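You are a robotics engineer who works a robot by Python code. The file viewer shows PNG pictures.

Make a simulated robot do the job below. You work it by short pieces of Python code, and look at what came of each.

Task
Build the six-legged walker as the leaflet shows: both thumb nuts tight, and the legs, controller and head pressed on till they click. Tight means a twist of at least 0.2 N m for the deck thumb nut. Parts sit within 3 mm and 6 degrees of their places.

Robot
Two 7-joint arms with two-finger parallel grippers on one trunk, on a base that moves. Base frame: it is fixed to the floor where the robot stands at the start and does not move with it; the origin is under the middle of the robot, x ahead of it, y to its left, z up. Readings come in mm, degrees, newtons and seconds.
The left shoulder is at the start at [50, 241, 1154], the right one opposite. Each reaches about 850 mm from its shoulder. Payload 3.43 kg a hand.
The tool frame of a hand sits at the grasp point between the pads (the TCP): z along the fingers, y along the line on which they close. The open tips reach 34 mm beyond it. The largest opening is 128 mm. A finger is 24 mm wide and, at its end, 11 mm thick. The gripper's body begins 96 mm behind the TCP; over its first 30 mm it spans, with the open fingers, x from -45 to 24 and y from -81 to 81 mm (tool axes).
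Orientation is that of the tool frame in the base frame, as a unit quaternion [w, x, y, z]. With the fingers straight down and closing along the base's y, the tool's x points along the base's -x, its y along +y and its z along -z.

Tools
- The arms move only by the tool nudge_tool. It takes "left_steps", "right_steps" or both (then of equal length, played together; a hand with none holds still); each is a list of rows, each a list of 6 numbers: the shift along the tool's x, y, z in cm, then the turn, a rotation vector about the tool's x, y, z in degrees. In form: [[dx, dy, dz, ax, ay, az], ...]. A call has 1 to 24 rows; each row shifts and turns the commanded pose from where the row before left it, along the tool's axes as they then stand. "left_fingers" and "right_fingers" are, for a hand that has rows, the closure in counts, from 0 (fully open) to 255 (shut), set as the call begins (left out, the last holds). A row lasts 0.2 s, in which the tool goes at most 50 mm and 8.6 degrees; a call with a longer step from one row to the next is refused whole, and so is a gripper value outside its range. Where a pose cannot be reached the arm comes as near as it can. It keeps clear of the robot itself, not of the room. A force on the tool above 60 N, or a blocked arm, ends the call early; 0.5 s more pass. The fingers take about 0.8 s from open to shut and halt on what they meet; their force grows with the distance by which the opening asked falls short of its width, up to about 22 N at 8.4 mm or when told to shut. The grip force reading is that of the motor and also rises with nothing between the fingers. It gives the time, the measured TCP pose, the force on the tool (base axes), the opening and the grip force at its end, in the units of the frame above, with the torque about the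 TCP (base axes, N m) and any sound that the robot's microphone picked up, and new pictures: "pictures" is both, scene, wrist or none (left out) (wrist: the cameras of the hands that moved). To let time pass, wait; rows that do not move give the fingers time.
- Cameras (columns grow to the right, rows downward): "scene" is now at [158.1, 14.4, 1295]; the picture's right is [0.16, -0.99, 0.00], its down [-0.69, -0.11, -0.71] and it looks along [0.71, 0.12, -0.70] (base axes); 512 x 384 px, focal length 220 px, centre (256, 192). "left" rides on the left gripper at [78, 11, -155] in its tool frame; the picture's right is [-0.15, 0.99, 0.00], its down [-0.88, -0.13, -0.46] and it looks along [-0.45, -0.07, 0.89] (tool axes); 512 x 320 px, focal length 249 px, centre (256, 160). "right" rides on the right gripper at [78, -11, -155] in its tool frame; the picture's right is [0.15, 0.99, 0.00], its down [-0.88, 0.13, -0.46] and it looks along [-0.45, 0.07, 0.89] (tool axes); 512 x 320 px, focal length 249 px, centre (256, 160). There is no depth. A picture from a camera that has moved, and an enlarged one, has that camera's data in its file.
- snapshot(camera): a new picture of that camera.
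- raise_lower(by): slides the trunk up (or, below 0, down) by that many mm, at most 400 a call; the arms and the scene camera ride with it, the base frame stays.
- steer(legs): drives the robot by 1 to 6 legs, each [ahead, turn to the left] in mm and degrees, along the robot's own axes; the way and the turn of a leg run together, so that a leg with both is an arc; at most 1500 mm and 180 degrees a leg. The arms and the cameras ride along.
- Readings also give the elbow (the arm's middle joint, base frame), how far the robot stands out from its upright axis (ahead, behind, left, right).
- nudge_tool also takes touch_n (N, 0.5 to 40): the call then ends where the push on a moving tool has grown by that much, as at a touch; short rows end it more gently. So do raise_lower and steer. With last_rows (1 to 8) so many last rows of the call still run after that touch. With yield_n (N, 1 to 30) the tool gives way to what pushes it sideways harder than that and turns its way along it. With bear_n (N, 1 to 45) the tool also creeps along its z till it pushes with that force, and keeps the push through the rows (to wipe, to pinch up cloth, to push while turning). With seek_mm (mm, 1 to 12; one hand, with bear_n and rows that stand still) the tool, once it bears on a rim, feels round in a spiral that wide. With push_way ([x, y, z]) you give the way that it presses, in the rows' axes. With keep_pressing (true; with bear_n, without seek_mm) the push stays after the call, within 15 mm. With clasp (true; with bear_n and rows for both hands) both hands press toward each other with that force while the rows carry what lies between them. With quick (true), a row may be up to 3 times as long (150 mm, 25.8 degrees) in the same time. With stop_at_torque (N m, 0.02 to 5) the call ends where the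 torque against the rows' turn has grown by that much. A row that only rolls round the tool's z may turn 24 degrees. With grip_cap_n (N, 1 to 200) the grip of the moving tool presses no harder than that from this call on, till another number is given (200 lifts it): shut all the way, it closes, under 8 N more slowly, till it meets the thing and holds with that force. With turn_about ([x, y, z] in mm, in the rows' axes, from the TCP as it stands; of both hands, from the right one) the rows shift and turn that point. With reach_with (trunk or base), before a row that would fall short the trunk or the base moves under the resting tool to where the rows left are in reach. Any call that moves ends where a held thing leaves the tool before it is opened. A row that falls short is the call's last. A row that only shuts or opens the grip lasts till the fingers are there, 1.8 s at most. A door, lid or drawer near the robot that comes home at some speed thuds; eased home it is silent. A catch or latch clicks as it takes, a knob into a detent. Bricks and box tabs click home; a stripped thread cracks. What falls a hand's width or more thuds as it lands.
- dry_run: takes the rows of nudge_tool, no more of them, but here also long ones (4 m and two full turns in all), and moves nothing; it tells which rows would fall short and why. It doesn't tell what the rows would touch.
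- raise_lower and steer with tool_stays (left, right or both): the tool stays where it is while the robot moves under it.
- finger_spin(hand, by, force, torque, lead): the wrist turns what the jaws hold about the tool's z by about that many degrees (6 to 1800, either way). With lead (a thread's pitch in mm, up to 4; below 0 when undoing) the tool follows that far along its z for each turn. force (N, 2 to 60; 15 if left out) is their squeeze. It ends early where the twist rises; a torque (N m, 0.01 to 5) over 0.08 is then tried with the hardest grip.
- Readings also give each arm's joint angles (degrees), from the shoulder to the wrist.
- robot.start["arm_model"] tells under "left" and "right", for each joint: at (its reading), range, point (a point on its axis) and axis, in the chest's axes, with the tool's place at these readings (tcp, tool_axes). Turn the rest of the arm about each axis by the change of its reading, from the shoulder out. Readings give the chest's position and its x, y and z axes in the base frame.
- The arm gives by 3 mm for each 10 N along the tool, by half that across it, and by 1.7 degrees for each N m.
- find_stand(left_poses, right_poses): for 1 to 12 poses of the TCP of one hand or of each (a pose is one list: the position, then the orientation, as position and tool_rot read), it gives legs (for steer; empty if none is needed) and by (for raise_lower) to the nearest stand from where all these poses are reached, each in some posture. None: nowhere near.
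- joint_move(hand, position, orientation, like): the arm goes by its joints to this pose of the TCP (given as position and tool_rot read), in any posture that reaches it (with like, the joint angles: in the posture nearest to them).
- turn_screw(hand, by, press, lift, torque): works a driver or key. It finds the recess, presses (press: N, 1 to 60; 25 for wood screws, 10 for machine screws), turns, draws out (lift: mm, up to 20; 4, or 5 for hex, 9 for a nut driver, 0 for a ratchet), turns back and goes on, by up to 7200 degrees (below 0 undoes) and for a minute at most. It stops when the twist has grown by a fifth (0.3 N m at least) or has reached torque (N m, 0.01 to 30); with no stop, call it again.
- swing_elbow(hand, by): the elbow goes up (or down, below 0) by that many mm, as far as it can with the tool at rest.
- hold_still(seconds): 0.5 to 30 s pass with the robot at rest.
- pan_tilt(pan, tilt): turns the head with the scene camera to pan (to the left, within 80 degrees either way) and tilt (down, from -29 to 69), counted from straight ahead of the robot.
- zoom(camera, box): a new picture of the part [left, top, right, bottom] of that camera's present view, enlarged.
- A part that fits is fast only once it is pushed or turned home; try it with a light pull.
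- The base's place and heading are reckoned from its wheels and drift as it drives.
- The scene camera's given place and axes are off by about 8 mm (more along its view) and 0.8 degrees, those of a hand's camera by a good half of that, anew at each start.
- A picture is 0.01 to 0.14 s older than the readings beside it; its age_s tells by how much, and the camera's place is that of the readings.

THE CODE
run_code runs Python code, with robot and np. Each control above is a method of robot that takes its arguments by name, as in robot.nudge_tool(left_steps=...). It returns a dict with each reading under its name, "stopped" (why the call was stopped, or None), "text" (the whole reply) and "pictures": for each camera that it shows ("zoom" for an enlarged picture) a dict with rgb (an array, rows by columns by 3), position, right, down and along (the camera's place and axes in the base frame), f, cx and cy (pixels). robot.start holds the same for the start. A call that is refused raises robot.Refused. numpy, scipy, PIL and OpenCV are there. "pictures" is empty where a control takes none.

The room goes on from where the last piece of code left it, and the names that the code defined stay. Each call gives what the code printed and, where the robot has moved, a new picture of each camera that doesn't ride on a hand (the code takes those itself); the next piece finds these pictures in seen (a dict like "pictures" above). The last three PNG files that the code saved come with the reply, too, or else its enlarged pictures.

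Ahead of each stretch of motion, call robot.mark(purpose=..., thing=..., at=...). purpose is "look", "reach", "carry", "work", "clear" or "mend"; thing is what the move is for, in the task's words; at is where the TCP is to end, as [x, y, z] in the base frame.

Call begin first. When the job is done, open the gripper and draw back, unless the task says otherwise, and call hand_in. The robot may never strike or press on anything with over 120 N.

Request:
begin()

```text
The code runs in /workdir/runs/start0.
clock: 0.0
left_position: [414.9, 376.7, 1069.0]
left_tool_rot: [0.0, -0.001, 1.0, 0.0]
left_ft_force: [0.3, 0.0, -0.2]
left_wrist_torque: [0.0, 0.0, 0.02]
left_finger_gap: 128.1
left_gripper_force: 0.0
left_joint angles: [-25.7, 121.9, 34.2, 101.3, 118.8, -88.6, 27.4]
left_elbow: [140.4, 499.2, 1303.1]
right_position: [371.7, -23.4, 1111.7]
right_tool_rot: [0.0, 0.0, 1.0, 0.0]
right_ft_force: [1.1, 0.5, 0.0]
right_wrist_torque: [0.02, 0.02, 0.02]
right_finger_gap: 128.2
right_gripper_force: 0.0
right_joint angles: [101.7, 13.6, -67.0, 97.0, -74.3, 113.6, -91.0]
right_elbow: [349.3, -293.2, 1223.8]
trunk travel left (down, up): [-325.0, 76.0]
robot x, y, heading: [1.9, -3.0, 0.1]
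stands out: [461.0, 280.0, 571.0, 358.0]
chest position: [-0.4, 0.1, 1154.2]
chest axes: [[1.0, 0.0, 0.0], [0.0, 1.0, 0.0], [0.0, 0.0, 1.0]]
head pan, tilt: [9.3, 44.4]
at 0 s; pictures: scene
```

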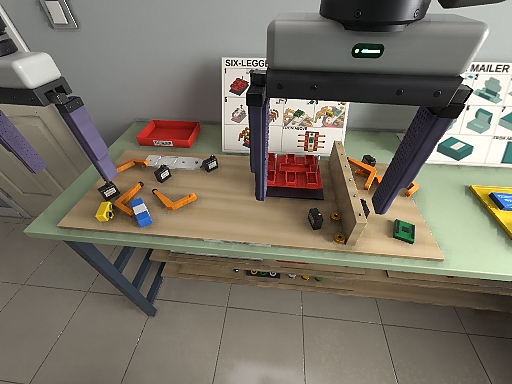

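```python
print(robot.start.keys())
print(robot.start['arm_model'])
from PIL import Image
def save(p,name,scale=1):
    im=Image.fromarray(p['rgb'])
    if scale!=1: im=im.resize((int(im.width*scale),int(im.height*scale)),Image.LANCZOS)
    im.save(name)
r=robot.snapshot(camera='right'); print(r['text']); save(r['pictures']['right'],'r.png',2)
l=robot.snapshot(camera='left'); save(l['pictures']['left'],'l.png',2)
z=robot.zoom(camera='scene',box=[210,50,370,170]); print(z['text']); save(z['pictures']['zoom'],'z.png')
print({k:v for k,v in z['pictures']['zoom'].items() if k!='rgb'}, z['pictures']['zoom']['rgb'].shape)
```

```text
dict_keys(['stopped', 'text', 'clock', 'left_position', 'left_tool_rot', 'left_ft_force', 'left_wrist_torque', 'left_finger_gap', 'left_gripper_force', 'left_joint angles', 'left_elbow', 'right_position', 'right_tool_rot', 'right_ft_force', 'right_wrist_torque', 'right_finger_gap', 'right_gripper_force', 'right_joint angles', 'right_elbow', 'trunk travel left (down, up)', 'robot x, y, heading', 'stands out', 'chest position', 'chest axes', 'head pan, tilt', 'pictures', 'arm_model'])
{'left': {'at': [-25.7, 121.92, 34.23, 101.32, 118.76, -88.65, 27.35], 'range': [[-66.0, 170.0], [-23.0, 147.0], [-147.0, 147.0], [2.0, 144.0], [-164.0, 164.0], [-115.0, 115.0], [-172.0, 172.0]], 'point': [[50.0, 176.8, 0.0], [50.0, 241.2, 0.0], [71.3, 320.1, 44.3], [140.1, 498.3, 149.1], [233.6, 469.8, 156.5], [414.9, 376.4, 151.8], [414.9, 376.4, 96.8]], 'axis': [[0.0, -1.0, 0.0], [0.9011, 0.0, -0.4336], [-0.2293, -0.8488, -0.4764], [0.2026, 0.4371, -0.8763], [-0.8886, 0.4582, 0.0231], [-0.4583, -0.8888, -0.0003], [-0.0005, -0.0001, 1.0]], 'slides': [False, False, False, False, False, False, False], 'tcp': [415.0, 376.4, -84.2], 'tool_axes': [[-1.0, -0.0013, -0.0005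], [-0.0013, 1.0, 0.0001], [0.0005, 0.0001, -1.0]]}, 'right': {'at': [101.71, 13.62, -66.98, 96.96, -74.32, 113.58, -91.03], 'range': [[-66.0, 170.0], [-23.0, 147.0], [-147.0, 147.0], [2.0, 144.0], [-164.0, 164.0], [-115.0, 115.0], [-172.0, 172.0]], 'point': [[50.0, -176.7, 0.0], [50.0, -241.1, 0.0], [138.5, -263.0, 18.4], [347.7, -296.3, 69.7], [368.5, -210.8, 113.1], [371.8, -23.8, 194.6], [371.8, -23.8, 139.6]], 'axis': [[0.0, -1.0, 0.0], [0.203, 0.0, -0.9792], [0.9516, -0.2355, 0.1973], [-0.277, -0.3801, 0.8825], [0.0165, 0.9164, 0.3999], [-0.9998, 0.018, 0.0001], [-0.0001, -0.0001, -1.0]], 'slides': [False, False, False, False, False, False, False], 'tcp': [371.8, -23.9, -41.4], 'tool_axes': [[-1.0, 0.0001, 0.0001], [0.0001, 1.0, -0.0001], [-0.0001, -0.0001, -1.0]]}}
taken
3.20 times; it has an f, cx and cy of its own
{'position': array([ 158.1,   14.4, 1295. ]), 'right': array([ 0.1615, -0.9869,  0.    ]), 'down': array([-0.6902, -0.1129, -0.7148]), 'along': array([ 0.7054,  0.1154, -0.6993]), 'f': 705.5, 'cx': 147.2, 'cy': 454.4, 'age_s': 0.042} (384, 512, 3)
at 0 s; pictures: r.png, l.png, z.png
```

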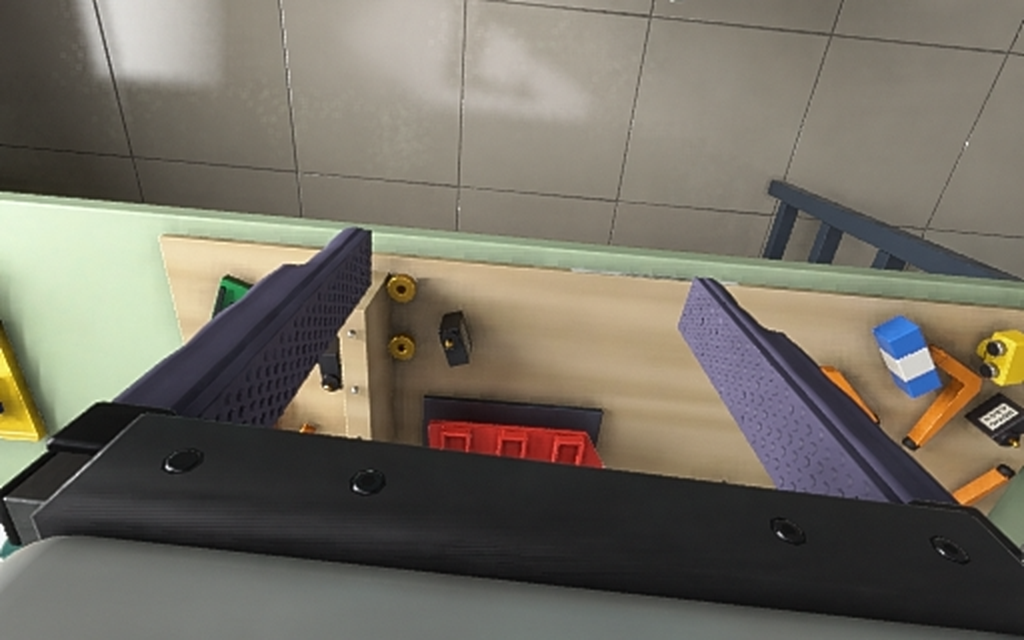

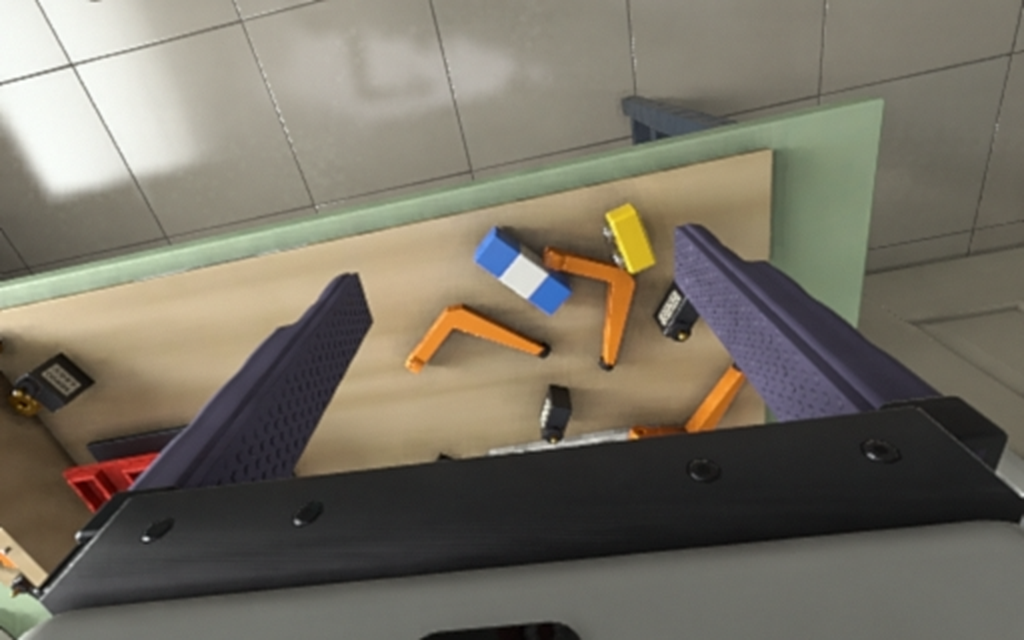

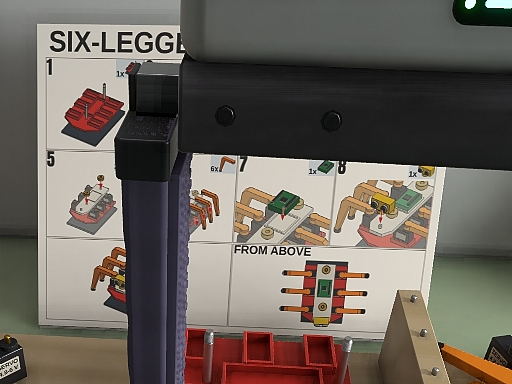

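```python
def zs(box,name,cam='scene',scale=2):
    z=robot.zoom(camera=cam,box=box)['pictures']['zoom']; save(z,name,scale); return z
z1=zs([80,140,240,260],'z1.png'); z2=zs([260,140,420,260],'z2.png'); z3=zs([260,95,350,163],'z3.png')
```

```text
at 0 s; pictures: z1.png, z2.png, z3.png
```

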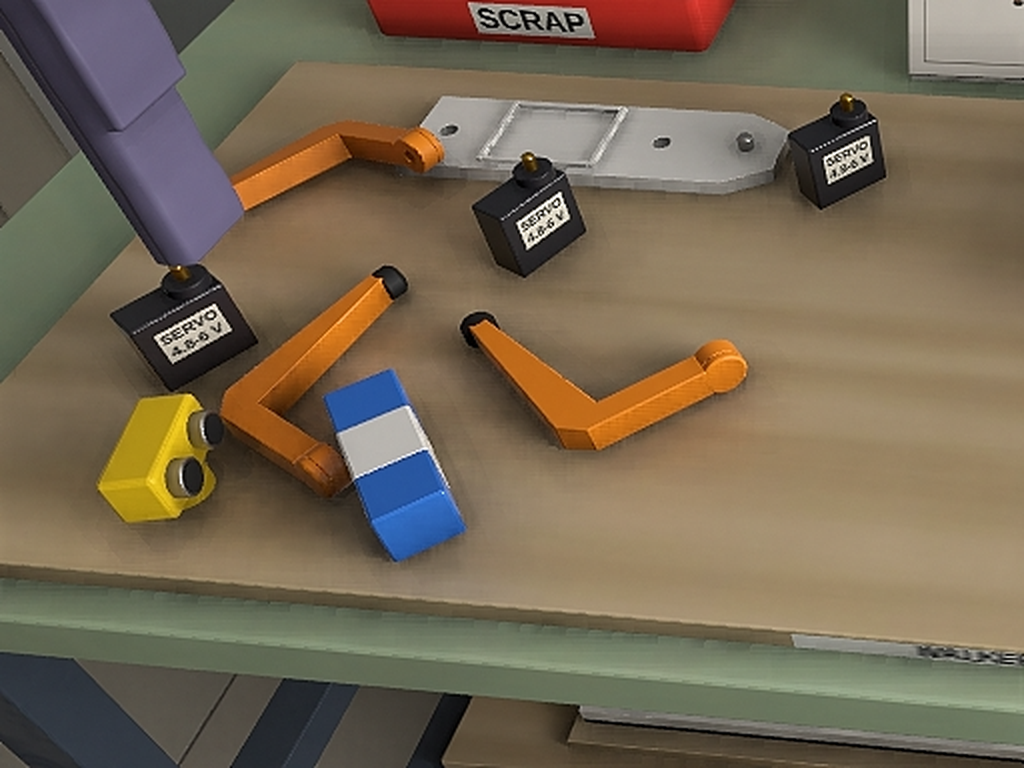

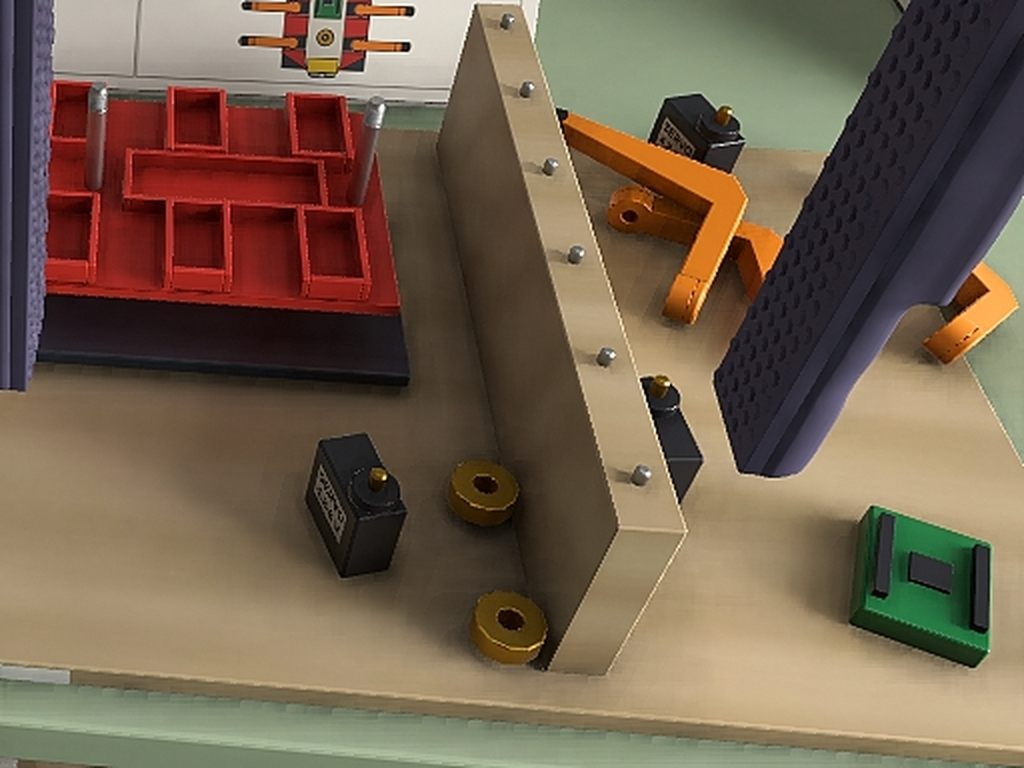

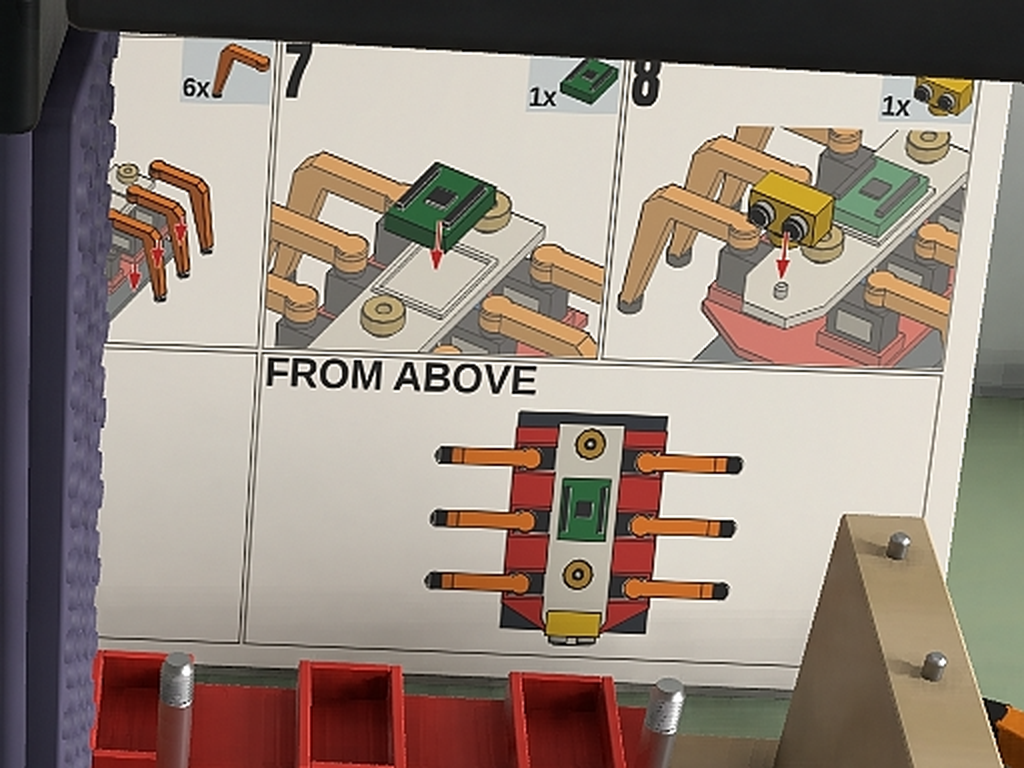

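```python
from scipy.spatial.transform import Rotation as Rot
import cv2
np.set_printoptions(precision=1,suppress=True,linewidth=150)
def ray(p,u,v,s=1):
    u=(u+0.5)/s-0.5 if False else u/s; v=v/s
    d=np.array(p['along'])+np.array(p['right'])*(u-p['cx'])/p['f']+np.array(p['down'])*(v-p['cy'])/p['f']
    return np.array(p['position'],float), d/np.linalg.norm(d)
def onz(p,u,v,z,s=1):
    o,d=ray(p,u,v,s); return o+d*(z-o[2])/d[2]
def tri(*rays):
    A=np.zeros((3,3));b=np.zeros(3)
    for o,d in rays:
        M=np.eye(3)-np.outer(d,d);A+=M;b+=M@o
    x=np.linalg.solve(A,b)
    return x,[round(float(np.linalg.norm(np.cross(x-o,d))),1) for o,d in rays]
def proj(p,X,s=1):
    X=np.atleast_2d(X)-p['position']
    z=X@p['along']
    return np.squeeze(np.stack([(X@p['right']/z*p['f']+p['cx'])*s,(X@p['down']/z*p['f']+p['cy'])*s],1))
R0=r['pictures']['right'];L0=l['pictures']['left']
print({k:v for k,v in R0.items() if k!='rgb'})
print('nut1',tri(ray(z2,485,484,2),ray(R0,401,347,2)))
print('nut2',tri(ray(z2,510,619,2),ray(R0,401,288,2)))
print('servo shaft',tri(ray(z2,379,474,2),ray(R0,449,343,2)))
print('base corner',tri(ray(z2,408,377,2),ray(R0,425,396,2)))
print('leg foot',tri(ray(z1,478,326,2),ray(L0,545,350,2)))
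print('leg foot2',tri(ray(z1,391,281,2),ray(L0,607,365,2),ray(R0,909,442,2)))
print('servo shaft',tri(ray(z1,530,157,2),ray(L0,554,441,2)))
```

```text
{'position': array([ 294. ,  -34.3, 1268.5]), 'right': array([-0.1,  1. ,  0. ]), 'down': array([0.9, 0.1, 0.5]), 'along': array([ 0.5,  0.1, -0.9]), 'f': 248.8, 'cx': 256.0, 'cy': 160.0, 'age_s': 0.053}
nut1 (array([ 508.3, -103.4,  908.7]), [10.6, 10.6])
nut2 (array([ 460.4, -109.1,  896.4]), [11.5, 11.5])
servo shaft (array([483.5, -61.7, 935. ]), [9.5, 9.5])
base corner (array([546.3, -77.8, 920.3]), [9.5, 9.5])
leg foot (array([565.3, 382.3, 845.2]), [2.3, 2.3])
leg foot2 (array([583.3, 434.5, 853.8]), [3.4, 2.3, 3.9])
servo shaft (array([636.5, 379.4, 886. ]), [4.2, 4.2])
at 0 s; pictures: none, as the robot has not moved
```

```python
S={'last':robot.start}
def q2R(q): return Rot.from_quat([q[1],q[2],q[3],q[0]]).as_matrix()
def R2q(R):
    q=Rot.from_matrix(R).as_quat(); return [float(q[3]),float(q[0]),float(q[1]),float(q[2])]
def pose(h,res=None):
    res=res or S['last']; return np.array(res[h+'_position'],float), q2R(res[h+'_tool_rot'])
def Rz(a): return Rot.from_euler('z',a,degrees=True).as_matrix()
def Rx(a): return Rot.from_euler('x',a,degrees=True).as_matrix()
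def Ry(a): return Rot.from_euler('y',a,degrees=True).as_matrix()
RD=np.diag([-1.,1,-1])
def down(yaw=0): return Rz(yaw)@RD
def rows_between(p0,R0,p1,R1,mm=40,deg=8,n=None):
    rv=Rot.from_matrix(R0.T@R1).as_rotvec()
    N=max(1,int(np.ceil(np.linalg.norm(p1-p0)/mm)),int(np.ceil(np.degrees(np.linalg.norm(rv))/deg)))
    if n: N=max(N,n)
    out=[];R=R0.copy();dR=Rot.from_rotvec(rv/N).as_matrix()
    for i in range(N):
        out.append([float(v) for v in np.r_[R.T@((p1-p0)/N)/10,np.degrees(rv/N)]]);R=R@dR
    return out
def path(h,wps,mm=40,deg=8,start=None):
    p,R=start if start else pose(h);rows=[]
    for w in wps:
        p1=np.array(w[0],float);R1=w[1] if w[1] is not None else R
        m=w[2] if len(w)>2 else mm
        rows+=rows_between(p,R,p1,R1,m,deg);p,R=p1,R1
    return rows
def brief(res,h):
    p,R=pose(h,res)
    print(h,'t',res['clock'],'p',p,'z',np.round(R[:,2],3).tolist(),'y',np.round(R[:,1],3).tolist(),'F',res[h+'_ft_force'],'T',res[h+'_wrist_torque'],'gap',res[h+'_finger_gap'],'gf',res[h+'_gripper_force'],'stop',res['stopped'])
    print('   q',res[h+'_joint angles'],'chest',res['chest position'],[ (k,res[k]) for k in res if 'sound' in k or 'heard' in k])
def go(h,wps,fingers=None,mm=40,deg=8,pictures='none',hold=0,**kw):
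    rows=path(h,wps,mm,deg)+[[0]*6]*hold
    while rows:
        a={h+'_steps':rows[:24]};rows=rows[24:]
        if fingers is not None:a[h+'_fingers']=int(fingers)
        if pictures!='none' and not rows:a['pictures']=pictures
        res=robot.nudge_tool(**a,**kw);S['last']=res
        if res['stopped']:break
    brief(res,h);return res
robot.mark(purpose='look',thing='leaflet',at=[480,-330,1110])
res=go('right',[([480,-330,1110],down(0))],pictures='both')
print(res['text'])
R1=res['pictures']['right'];save(R1,'r.png',2)
z4=zs([215,50,355,155],'z4.png');z5=zs([235,125,345,208],'z5.png')
```

```text
right t 2.5 p [ 478.3 -330.6 1111.4] z [-0.002, 0.002, -1.0] y [0.0, 1.0, 0.002] F [-1.1, 1.1, -0.2] T [0.0, 0.01, 0.01] gap 128.2 gf 0.1 stop None
   q [117.1, 52.1, -94.4, 84.4, -74.6, 108.4, -145.9] chest [0.1, 0.8, 1154.0] []
clock: 2.5
left_position: [414.9, 376.8, 1068.8]
left_tool_rot: [0.0, -0.001, 1.0, 0.0]
left_ft_force: [0.9, 0.3, 0.0]
left_wrist_torque: [0.01, -0.03, -0.03]
left_finger_gap: 128.1
left_gripper_force: 0.1
left_joint angles: [-25.7, 121.9, 34.2, 101.4, 118.7, -88.6, 27.4]
left_elbow: [140.4, 499.2, 1303.1]
right_position: [478.3, -330.6, 1111.4]
right_tool_rot: [-0.001, 0.0, 1.0, 0.001]
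right_ft_force: [-1.1, 1.1, -0.2]
right_wrist_torque: [0.0, 0.01, 0.01]
right_finger_gap: 128.2
right_gripper_force: 0.1
right_joint angles: [117.1, 52.1, -94.4, 84.4, -74.6, 108.4, -145.9]
right_elbow: [236.3, -472.6, 1244.9]
right joints allow a turn about the tool's z of: [320.0, -20.0]
trunk travel left (down, up): [-325.0, 76.0]
robot x, y, heading: [1.9, -3.0, 0.1]
stands out: [527.0, 280.0, 571.0, 536.0]
chest position: [0.1, 0.8, 1154.0]
chest axes: [[1.0, 0.0, 0.0], [0.0, 1.0, -0.0001], [0.0, 0.0001, 1.0]]
head pan, tilt: [9.3, 44.4]
at 2 s; pictures: scene, r.png, z4.png, z5.png
```

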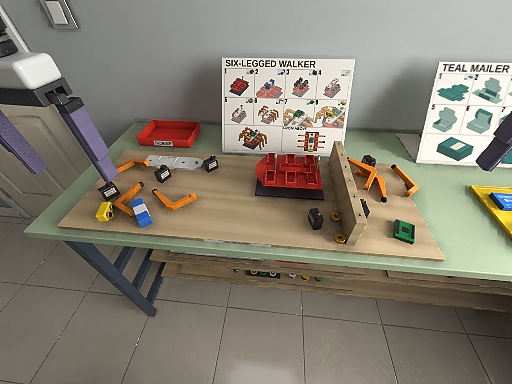

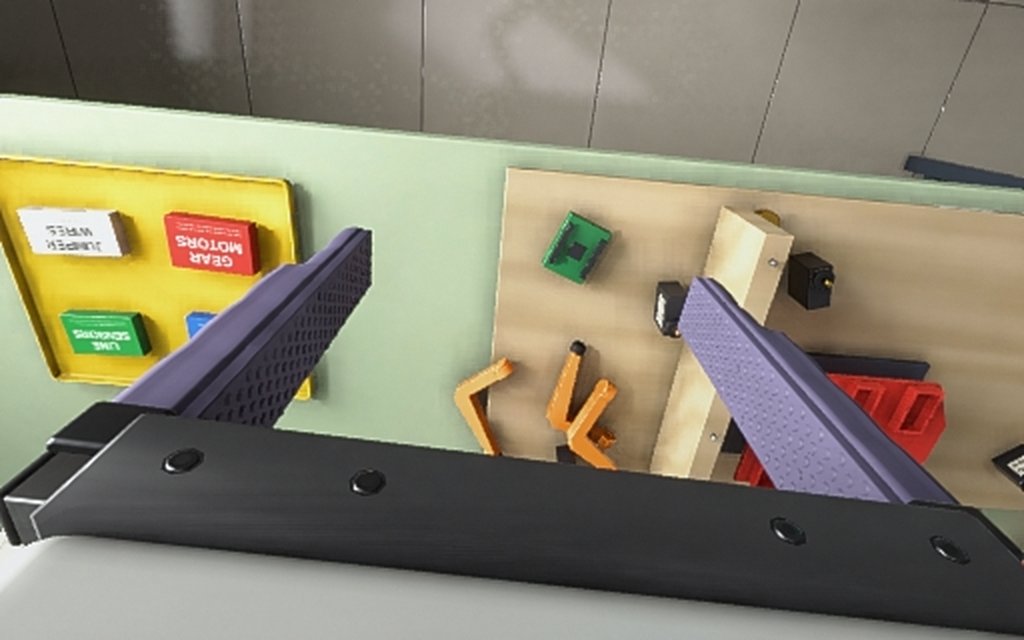

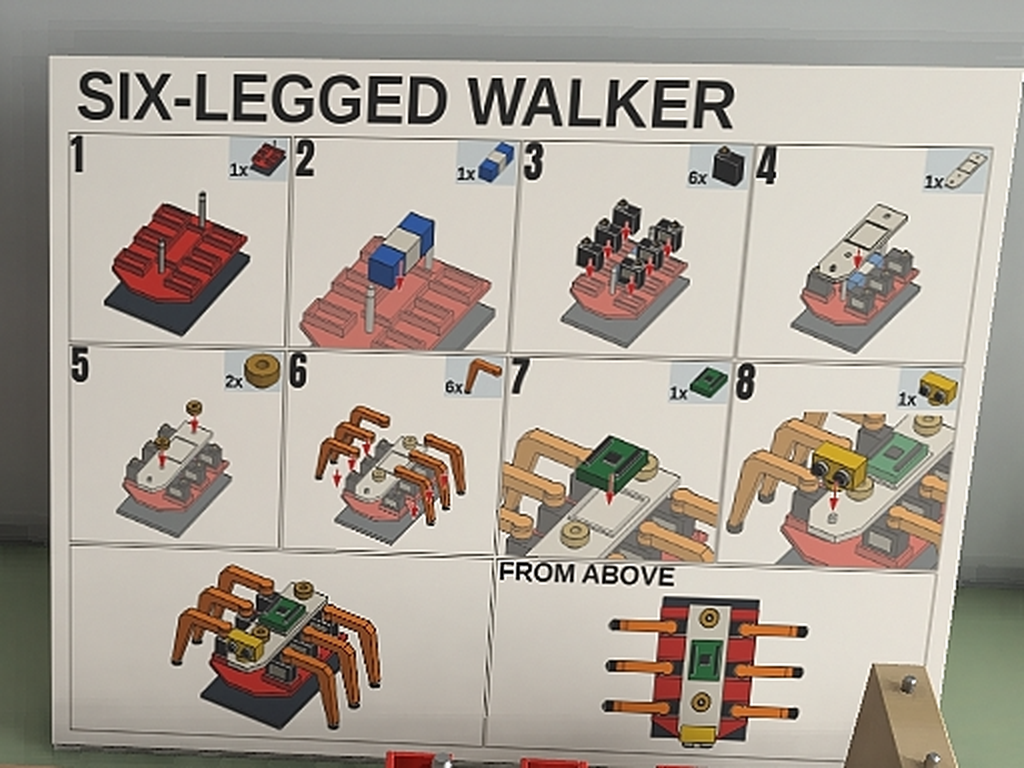

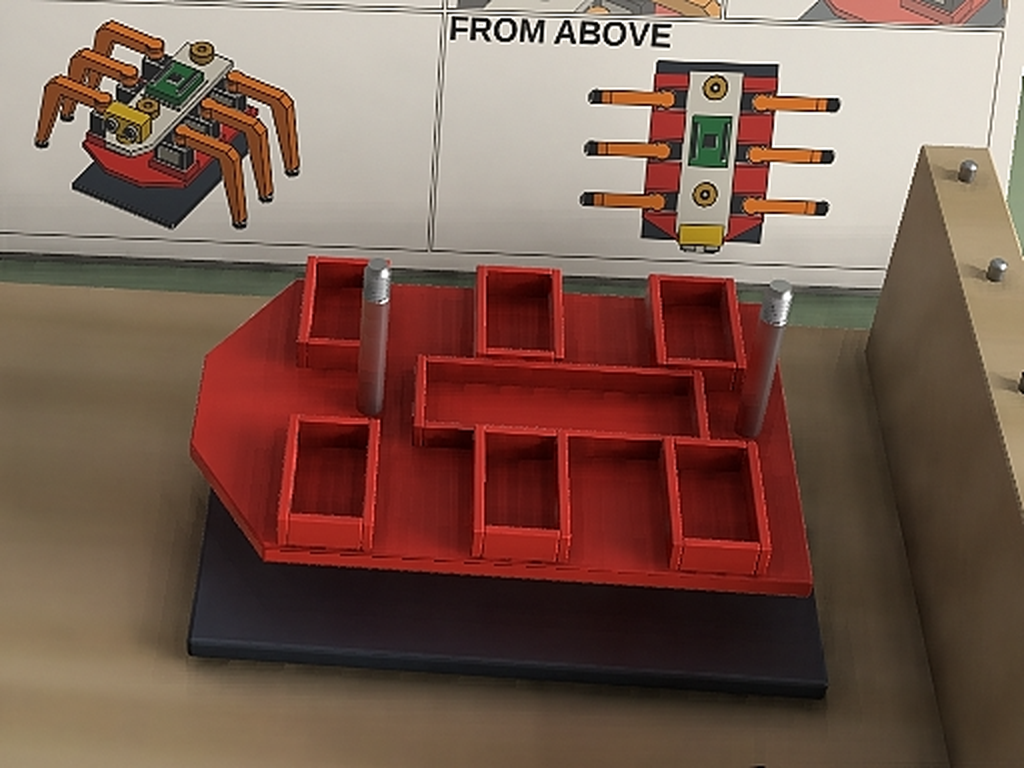

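```python
def mosaic(boxes,name,cam='scene',cols=2,scale=1.5):
    ps=[robot.zoom(camera=cam,box=b)['pictures']['zoom'] for b in boxes]
    ims=[Image.fromarray(p['rgb']) for p in ps]
    w=int(max(i.width for i in ims)*scale);h=int(max(i.height for i in ims)*scale)
    M=Image.new('RGB',(w*cols,h*((len(ims)+cols-1)//cols)))
    for k,i in enumerate(ims): M.paste(i.resize((int(i.width*scale),int(i.height*scale)),Image.LANCZOS),((k%cols)*w,(k//cols)*h))
    M.save(name);return ps
mosaic([[250,67,292,98],[282,67,324,98],[314,68,356,99],[220,96,262,127]],'a.png')
mosaic([[250,97,292,128],[280,98,322,129],[312,98,354,129],[232,123,274,154]],'b.png')
zs([290,128,332,156],'c.png')
```

```text
at 2 s; pictures: a.png, b.png, c.png
```

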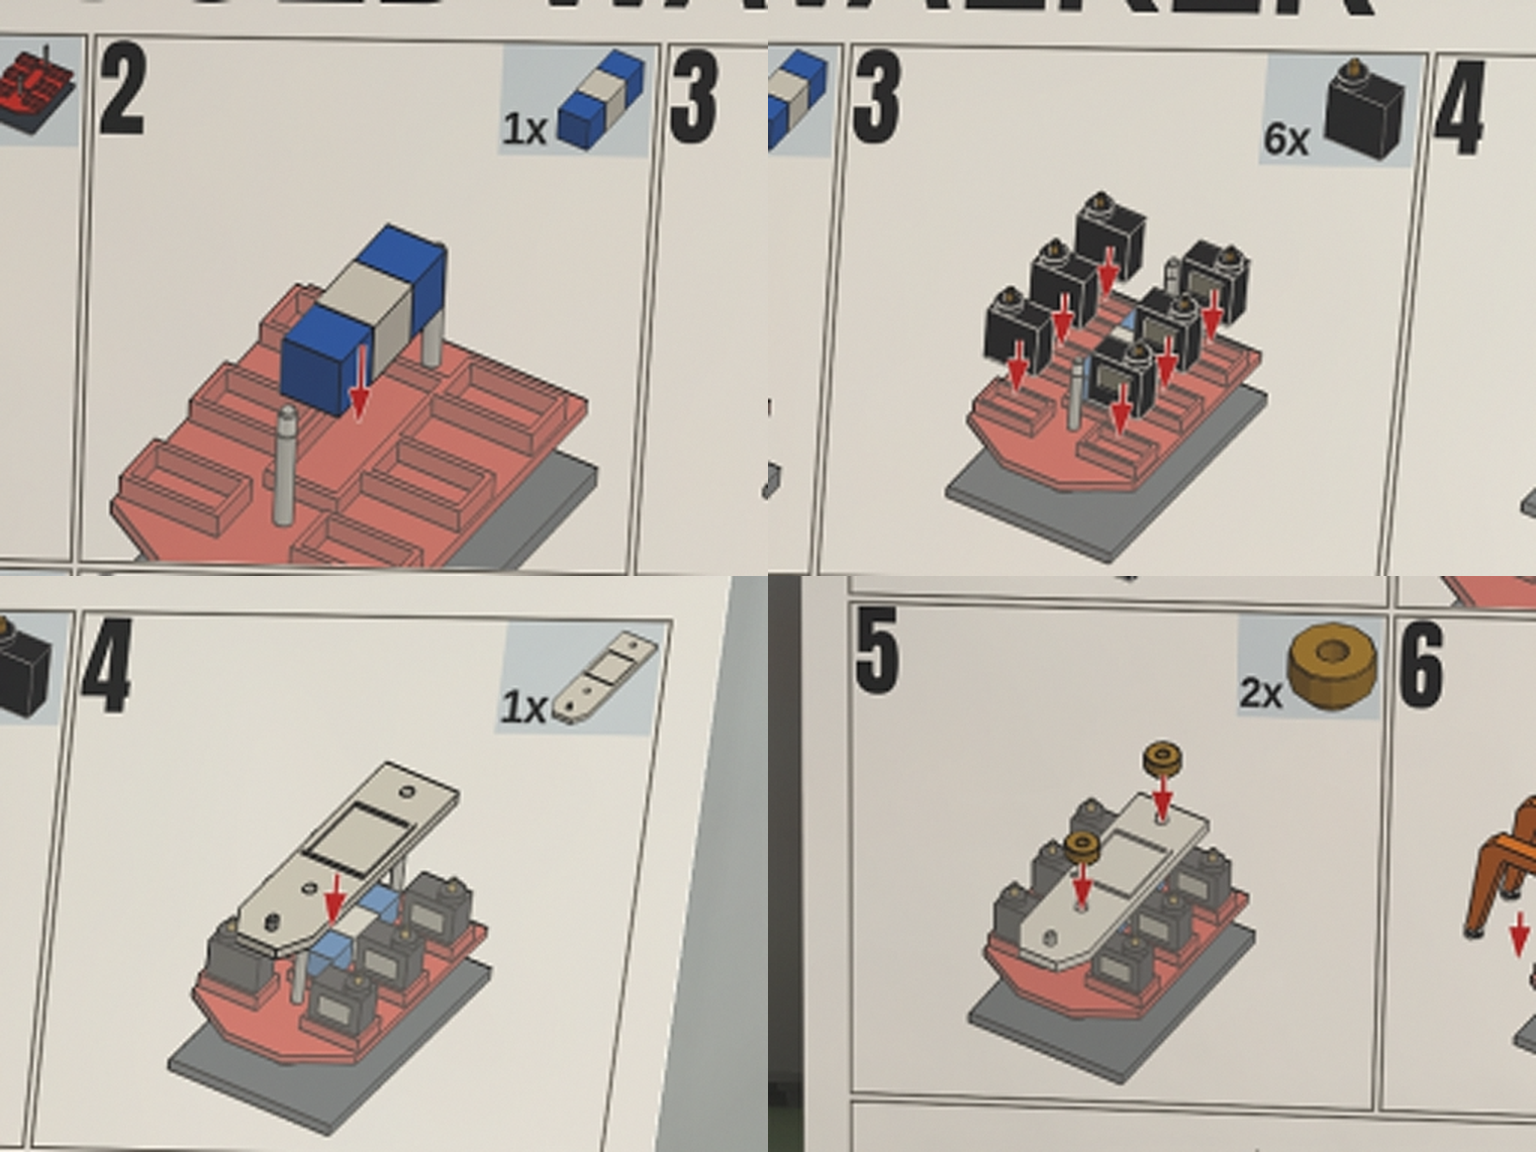

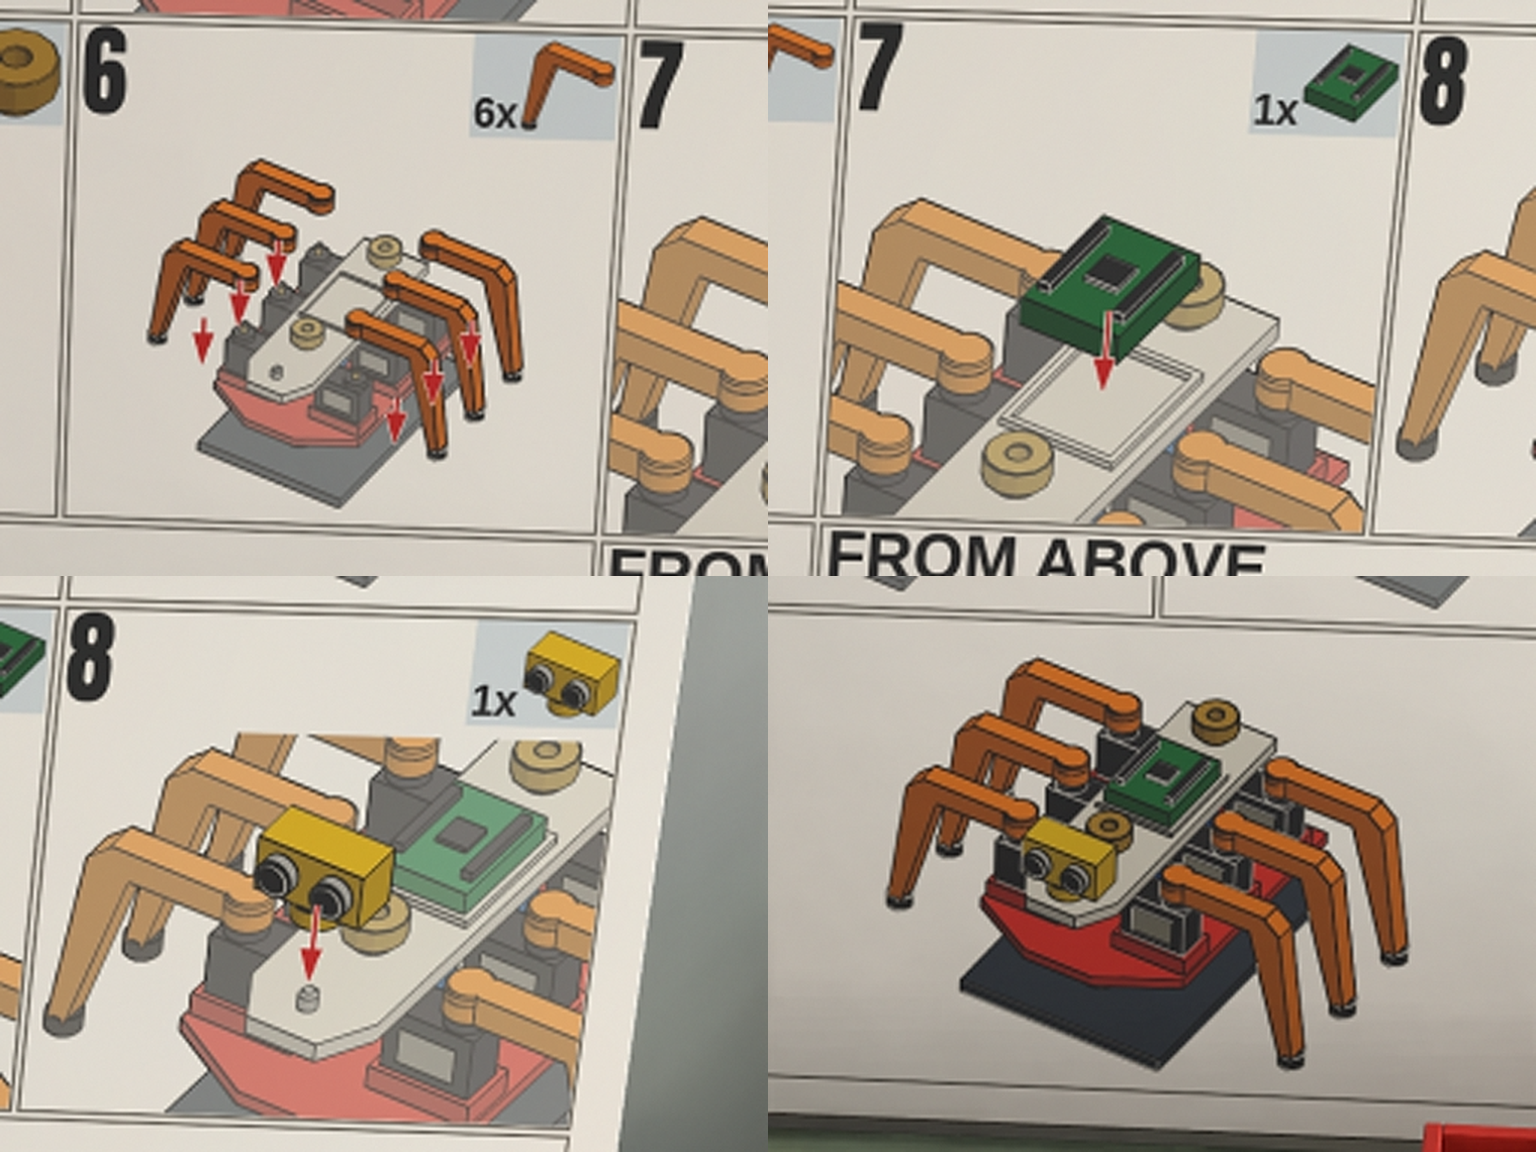

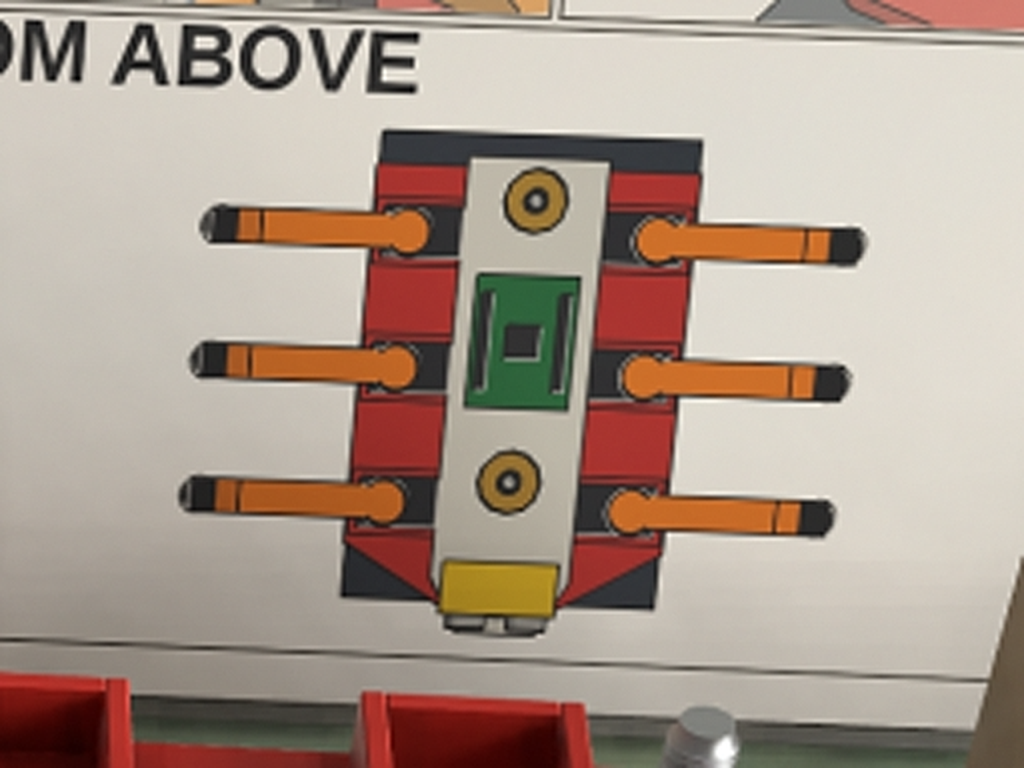

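```python
PIC={}
def shot(cam,box=None,key=None):
    res=robot.zoom(camera=cam,box=box) if box is not None else robot.snapshot(camera=cam)
    p=dict(res['pictures']['zoom' if box is not None else cam]);p['cam']=cam
    p['view']=(cam,tuple(np.round(p['position'],1)))
    if cam!='scene':
        p['tcp']=pose(cam);p['gap']=S['last'][cam+'_finger_gap']
    if key:PIC[key]=p
    return p
print(r.keys(), r.get('right_position'))
def showp(keys,name,cols=2,scale=1.5):
    ims=[Image.fromarray(PIC[k]['rgb']) for k in keys]
    w=int(max(i.width for i in ims)*scale);h=int(max(i.height for i in ims)*scale)
    M=Image.new('RGB',(w*min(cols,len(ims)),h*((len(ims)+cols-1)//cols)))
    for k,i in enumerate(ims): M.paste(i.resize((int(i.width*scale),int(i.height*scale)),Image.LANCZOS),((k%cols)*w,(k//cols)*h))
    M.save(name)
shot('right',[120,105,205,158],'rfa');shot('right',[320,130,405,183],'rfb')
shot('left',[120,128,205,181],'lfa');shot('left',[320,105,405,158],'lfb')
showp(['rfa','rfb'],'a.png',1,2);showp(['lfa','lfb'],'b.png',1,2)
np.set_printoptions(precision=4)
for k in ['rfa','lfa']:print({a:b for a,b in PIC[k].items() if a!='rgb'},PIC[k]['rgb'].shape)
np.set_printoptions(precision=1)
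```

```text
dict_keys(['stopped', 'text', 'taken', 'pictures']) None
{'position': array([ 400.9, -341.2, 1267.9]), 'right': array([-0.1473,  0.9891,  0.0008]), 'down': array([0.8806, 0.1308, 0.4555]), 'along': array([ 0.4505,  0.0678, -0.8902]), 'f': 1498.5, 'cx': 819.2, 'cy': 331.7, 'age_s': 0.031, 'cam': 'right', 'view': ('right', (np.float64(400.9), np.float64(-341.2), np.float64(1267.9))), 'tcp': (array([ 478.3, -330.6, 1111.4]), array([[-1.   ,  0.   , -0.002],
       [-0.   ,  1.   ,  0.002],
       [ 0.002,  0.002, -1.   ]])), 'gap': 128.2} (320, 512, 3)
{'position': array([ 337. ,  387.1, 1224.5]), 'right': array([ 0.1462,  0.9892, -0.0002]), 'down': array([ 0.8808, -0.1301,  0.4553]), 'along': array([ 0.4503, -0.0668, -0.8904]), 'f': 1498.5, 'cx': 819.2, 'cy': 193.1, 'age_s': 0.031, 'cam': 'left', 'view': ('left', (np.float64(337.0), np.float64(387.1), np.float64(1224.5))), 'tcp': (array([ 414.9,  376.8, 1068.8]), array([[-1.   , -0.002,  0.   ],
       [-0.002,  1.   ,  0.   ],
       [-0.   ,  0.   , -1.   ]])), 'gap': 128.1} (320, 512, 3)
at 2 s; pictures: a.png, b.png
```

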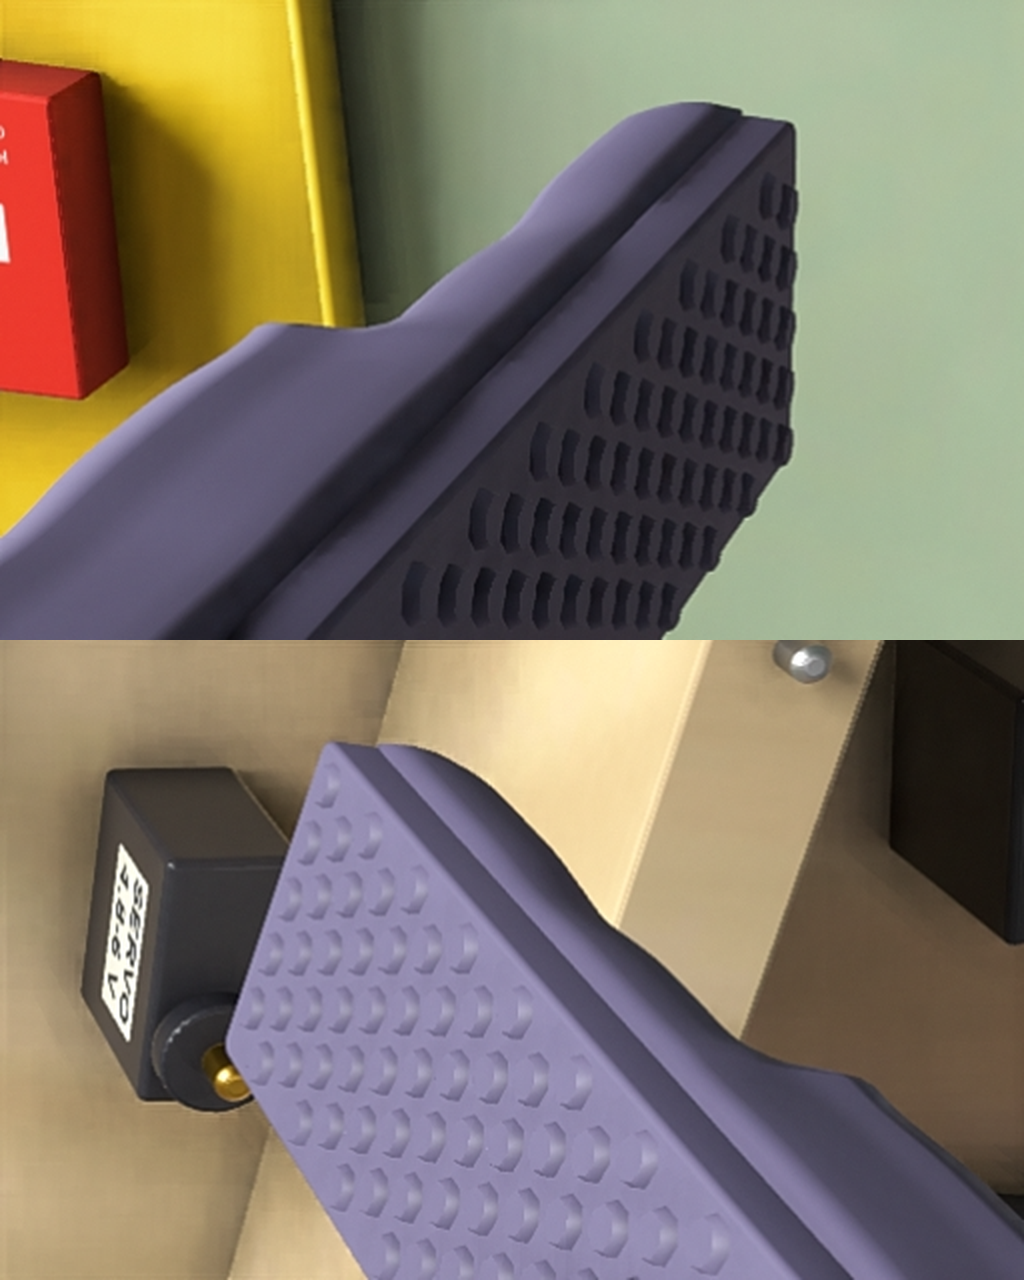

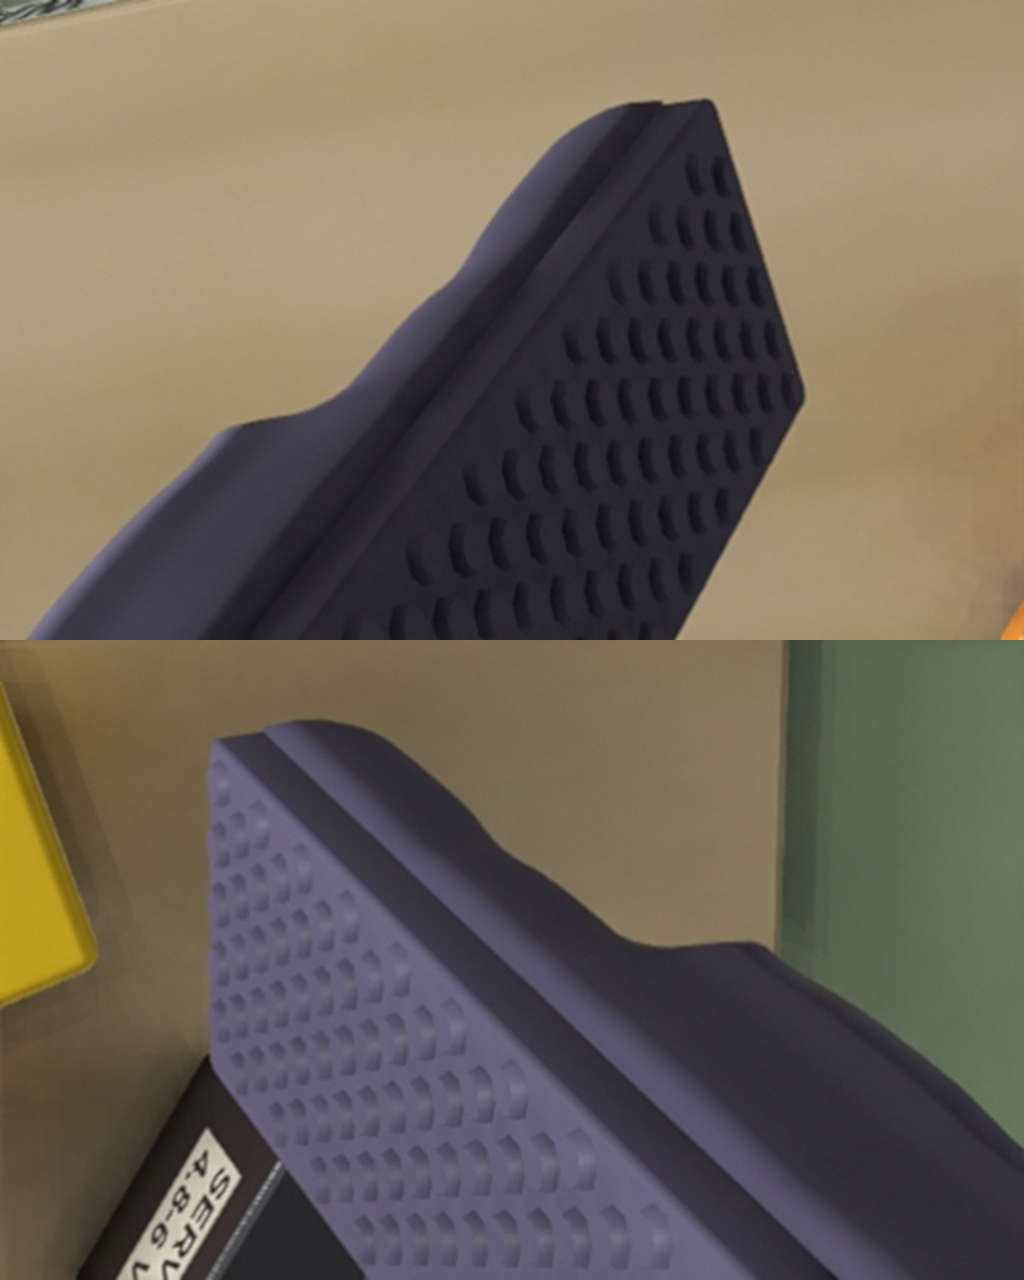

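```python
from scipy.optimize import least_squares
def camR(p): 
    M=np.stack([p['right'],p['down'],p['along']],1); U,_,V=np.linalg.svd(M); return U@V
def nomcam(h):
    s=1 if h=='left' else -1
    a=np.radians(8.48)*s; t=np.radians(27.08)
    right=np.array([-np.sin(a),np.cos(a),0]); out=np.array([np.cos(a),np.sin(a),0])
    along=-np.sin(t)*out+np.cos(t)*np.array([0,0,1.]); dn=np.cross(along,right)
    return np.array([77.8,11.*s,-155.5]),np.stack([right,dn,along],1)
for k in ['rfa','lfa']:
    p=PIC[k];tp,tR=p['tcp'];print(tR.T@(p['position']-tp));print(np.round(tR.T@camR(p),4).tolist());print(np.round(nomcam(p['cam'])[1],4).tolist())
def pj(c,Rc,p,X):
    Y=(np.atleast_2d(X)-c)@Rc
    return np.stack([Y[:,0]/Y[:,2]*p['f']+p['cx'],Y[:,1]/Y[:,2]*p['f']+p['cy']],1)
FO={'right':[('rfa',1,-1,(795,121),(308,638)),('rfa',-1,-1,(789,458),None),('rfb',1,1,(329,101),(830,640)),('rfb',-1,1,(226,407),(368,640))],
    'left':[('lfa',1,-1,(712,97),None),('lfa',-1,-1,(806,400),(675,640)),('lfb',1,1,(213,101),(790,640)),('lfb',-1,1,(209,422),(365,640))]}
def fres(h,m,w,g,edges=1):
    c0,R0_=nomcam(h);c=c0+m[:3];Rc=R0_@Rot.from_rotvec(np.radians(m[3:6])).as_matrix();out=[]
    for k,sx,sy,uv,e in FO[h]:
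        A=pj(c,Rc,PIC[k],[[sx*w,sy*g,34],[sx*w,sy*g,0]])*2
        out+=list((A[0]-uv)/3)
        if e is not None:
            d=A[1]-A[0];d/=np.linalg.norm(d);out.append(edges*(d[0]*(e[1]-uv[1])-d[1]*(e[0]-uv[0]))/3)
    return out
def f(x):
    return np.r_[fres('left',x[:6],x[12],x[13]),fres('right',x[6:12],x[12],x[13]),x[:3]/4,x[3:6]/.5,x[6:9]/4,x[9:12]/.5,(x[13]-64.3)/.5]
so=least_squares(f,np.r_[np.zeros(12),12,64]);print(np.round(so.x,2).tolist());print(so.fun)
```

```text
[  77.7  -10.3 -156.4]
[[0.1473, -0.8796, -0.4522], [0.9891, 0.1317, 0.066], [0.0015, -0.457, 0.8895]]
[[0.1475, -0.8806, -0.4503], [0.9891, 0.1313, 0.0671], [0.0, -0.4552, 0.8904]]
[  77.9   10.5 -155.7]
[[-0.1482, -0.8805, -0.4502], [0.989, -0.1319, -0.0677], [0.0002, -0.4553, 0.8904]]
[[-0.1475, -0.8806, -0.4503], [0.9891, -0.1313, -0.0671], [0.0, -0.4552, 0.8904]]
[-2.33, -2.58, -2.21, 0.46, 0.13, 0.14, -6.27, -7.0, 1.53, 1.27, -0.2, -0.03, 11.67, 64.39]
[ 0.1  0.  -0.2 -0.3  0.2 -0.8 -1.1 -1.3  0.9  1.2  4.   0.4  0.3  0.2 -0.5 -0.4 -0.2 -0.6 -1.6  0.3  0.4  3.3 -0.6 -0.6 -0.6  0.9  0.3  0.3 -1.6
 -1.7  0.4  2.5 -0.4 -0.1  0.2]
at 2 s; pictures: none, as the robot has not moved
```

```python
from PIL import ImageDraw
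MNT={'left':so.x[:6].copy(),'right':so.x[6:12].copy(),'scene':np.zeros(6)}
def toolcam(h,m=None):
    m=MNT[h] if m is None else m
    c0,R0_=nomcam(h);return c0+m[:3],R0_@Rot.from_rotvec(np.radians(m[3:6])).as_matrix()
def padov(keys,name,g=64.39,w=11.67):
    M=Image.new('RGB',(1024,640*len(keys)))
    for i,k in enumerate(keys):
        p=PIC[k];im=Image.fromarray(np.clip(255*(p['rgb']/255.)**0.6,0,255).astype(np.uint8)).resize((1024,640),Image.LANCZOS);d=ImageDraw.Draw(im);c,Rc=toolcam(p['cam'])
        for sy in(-1,1):
            A=pj(c,Rc,p,[[w,sy*g,-30],[w,sy*g,34],[-w,sy*g,34],[-w,sy*g,-30]])*2
            d.line([tuple(a) for a in A],fill=(255,255,0))
        M.paste(im,(0,640*i))
    M.save(name)
padov(['rfa','rfb'],'a.png');padov(['lfa','lfb'],'b.png')
```

```text
at 2 s; pictures: a.png, b.png
```

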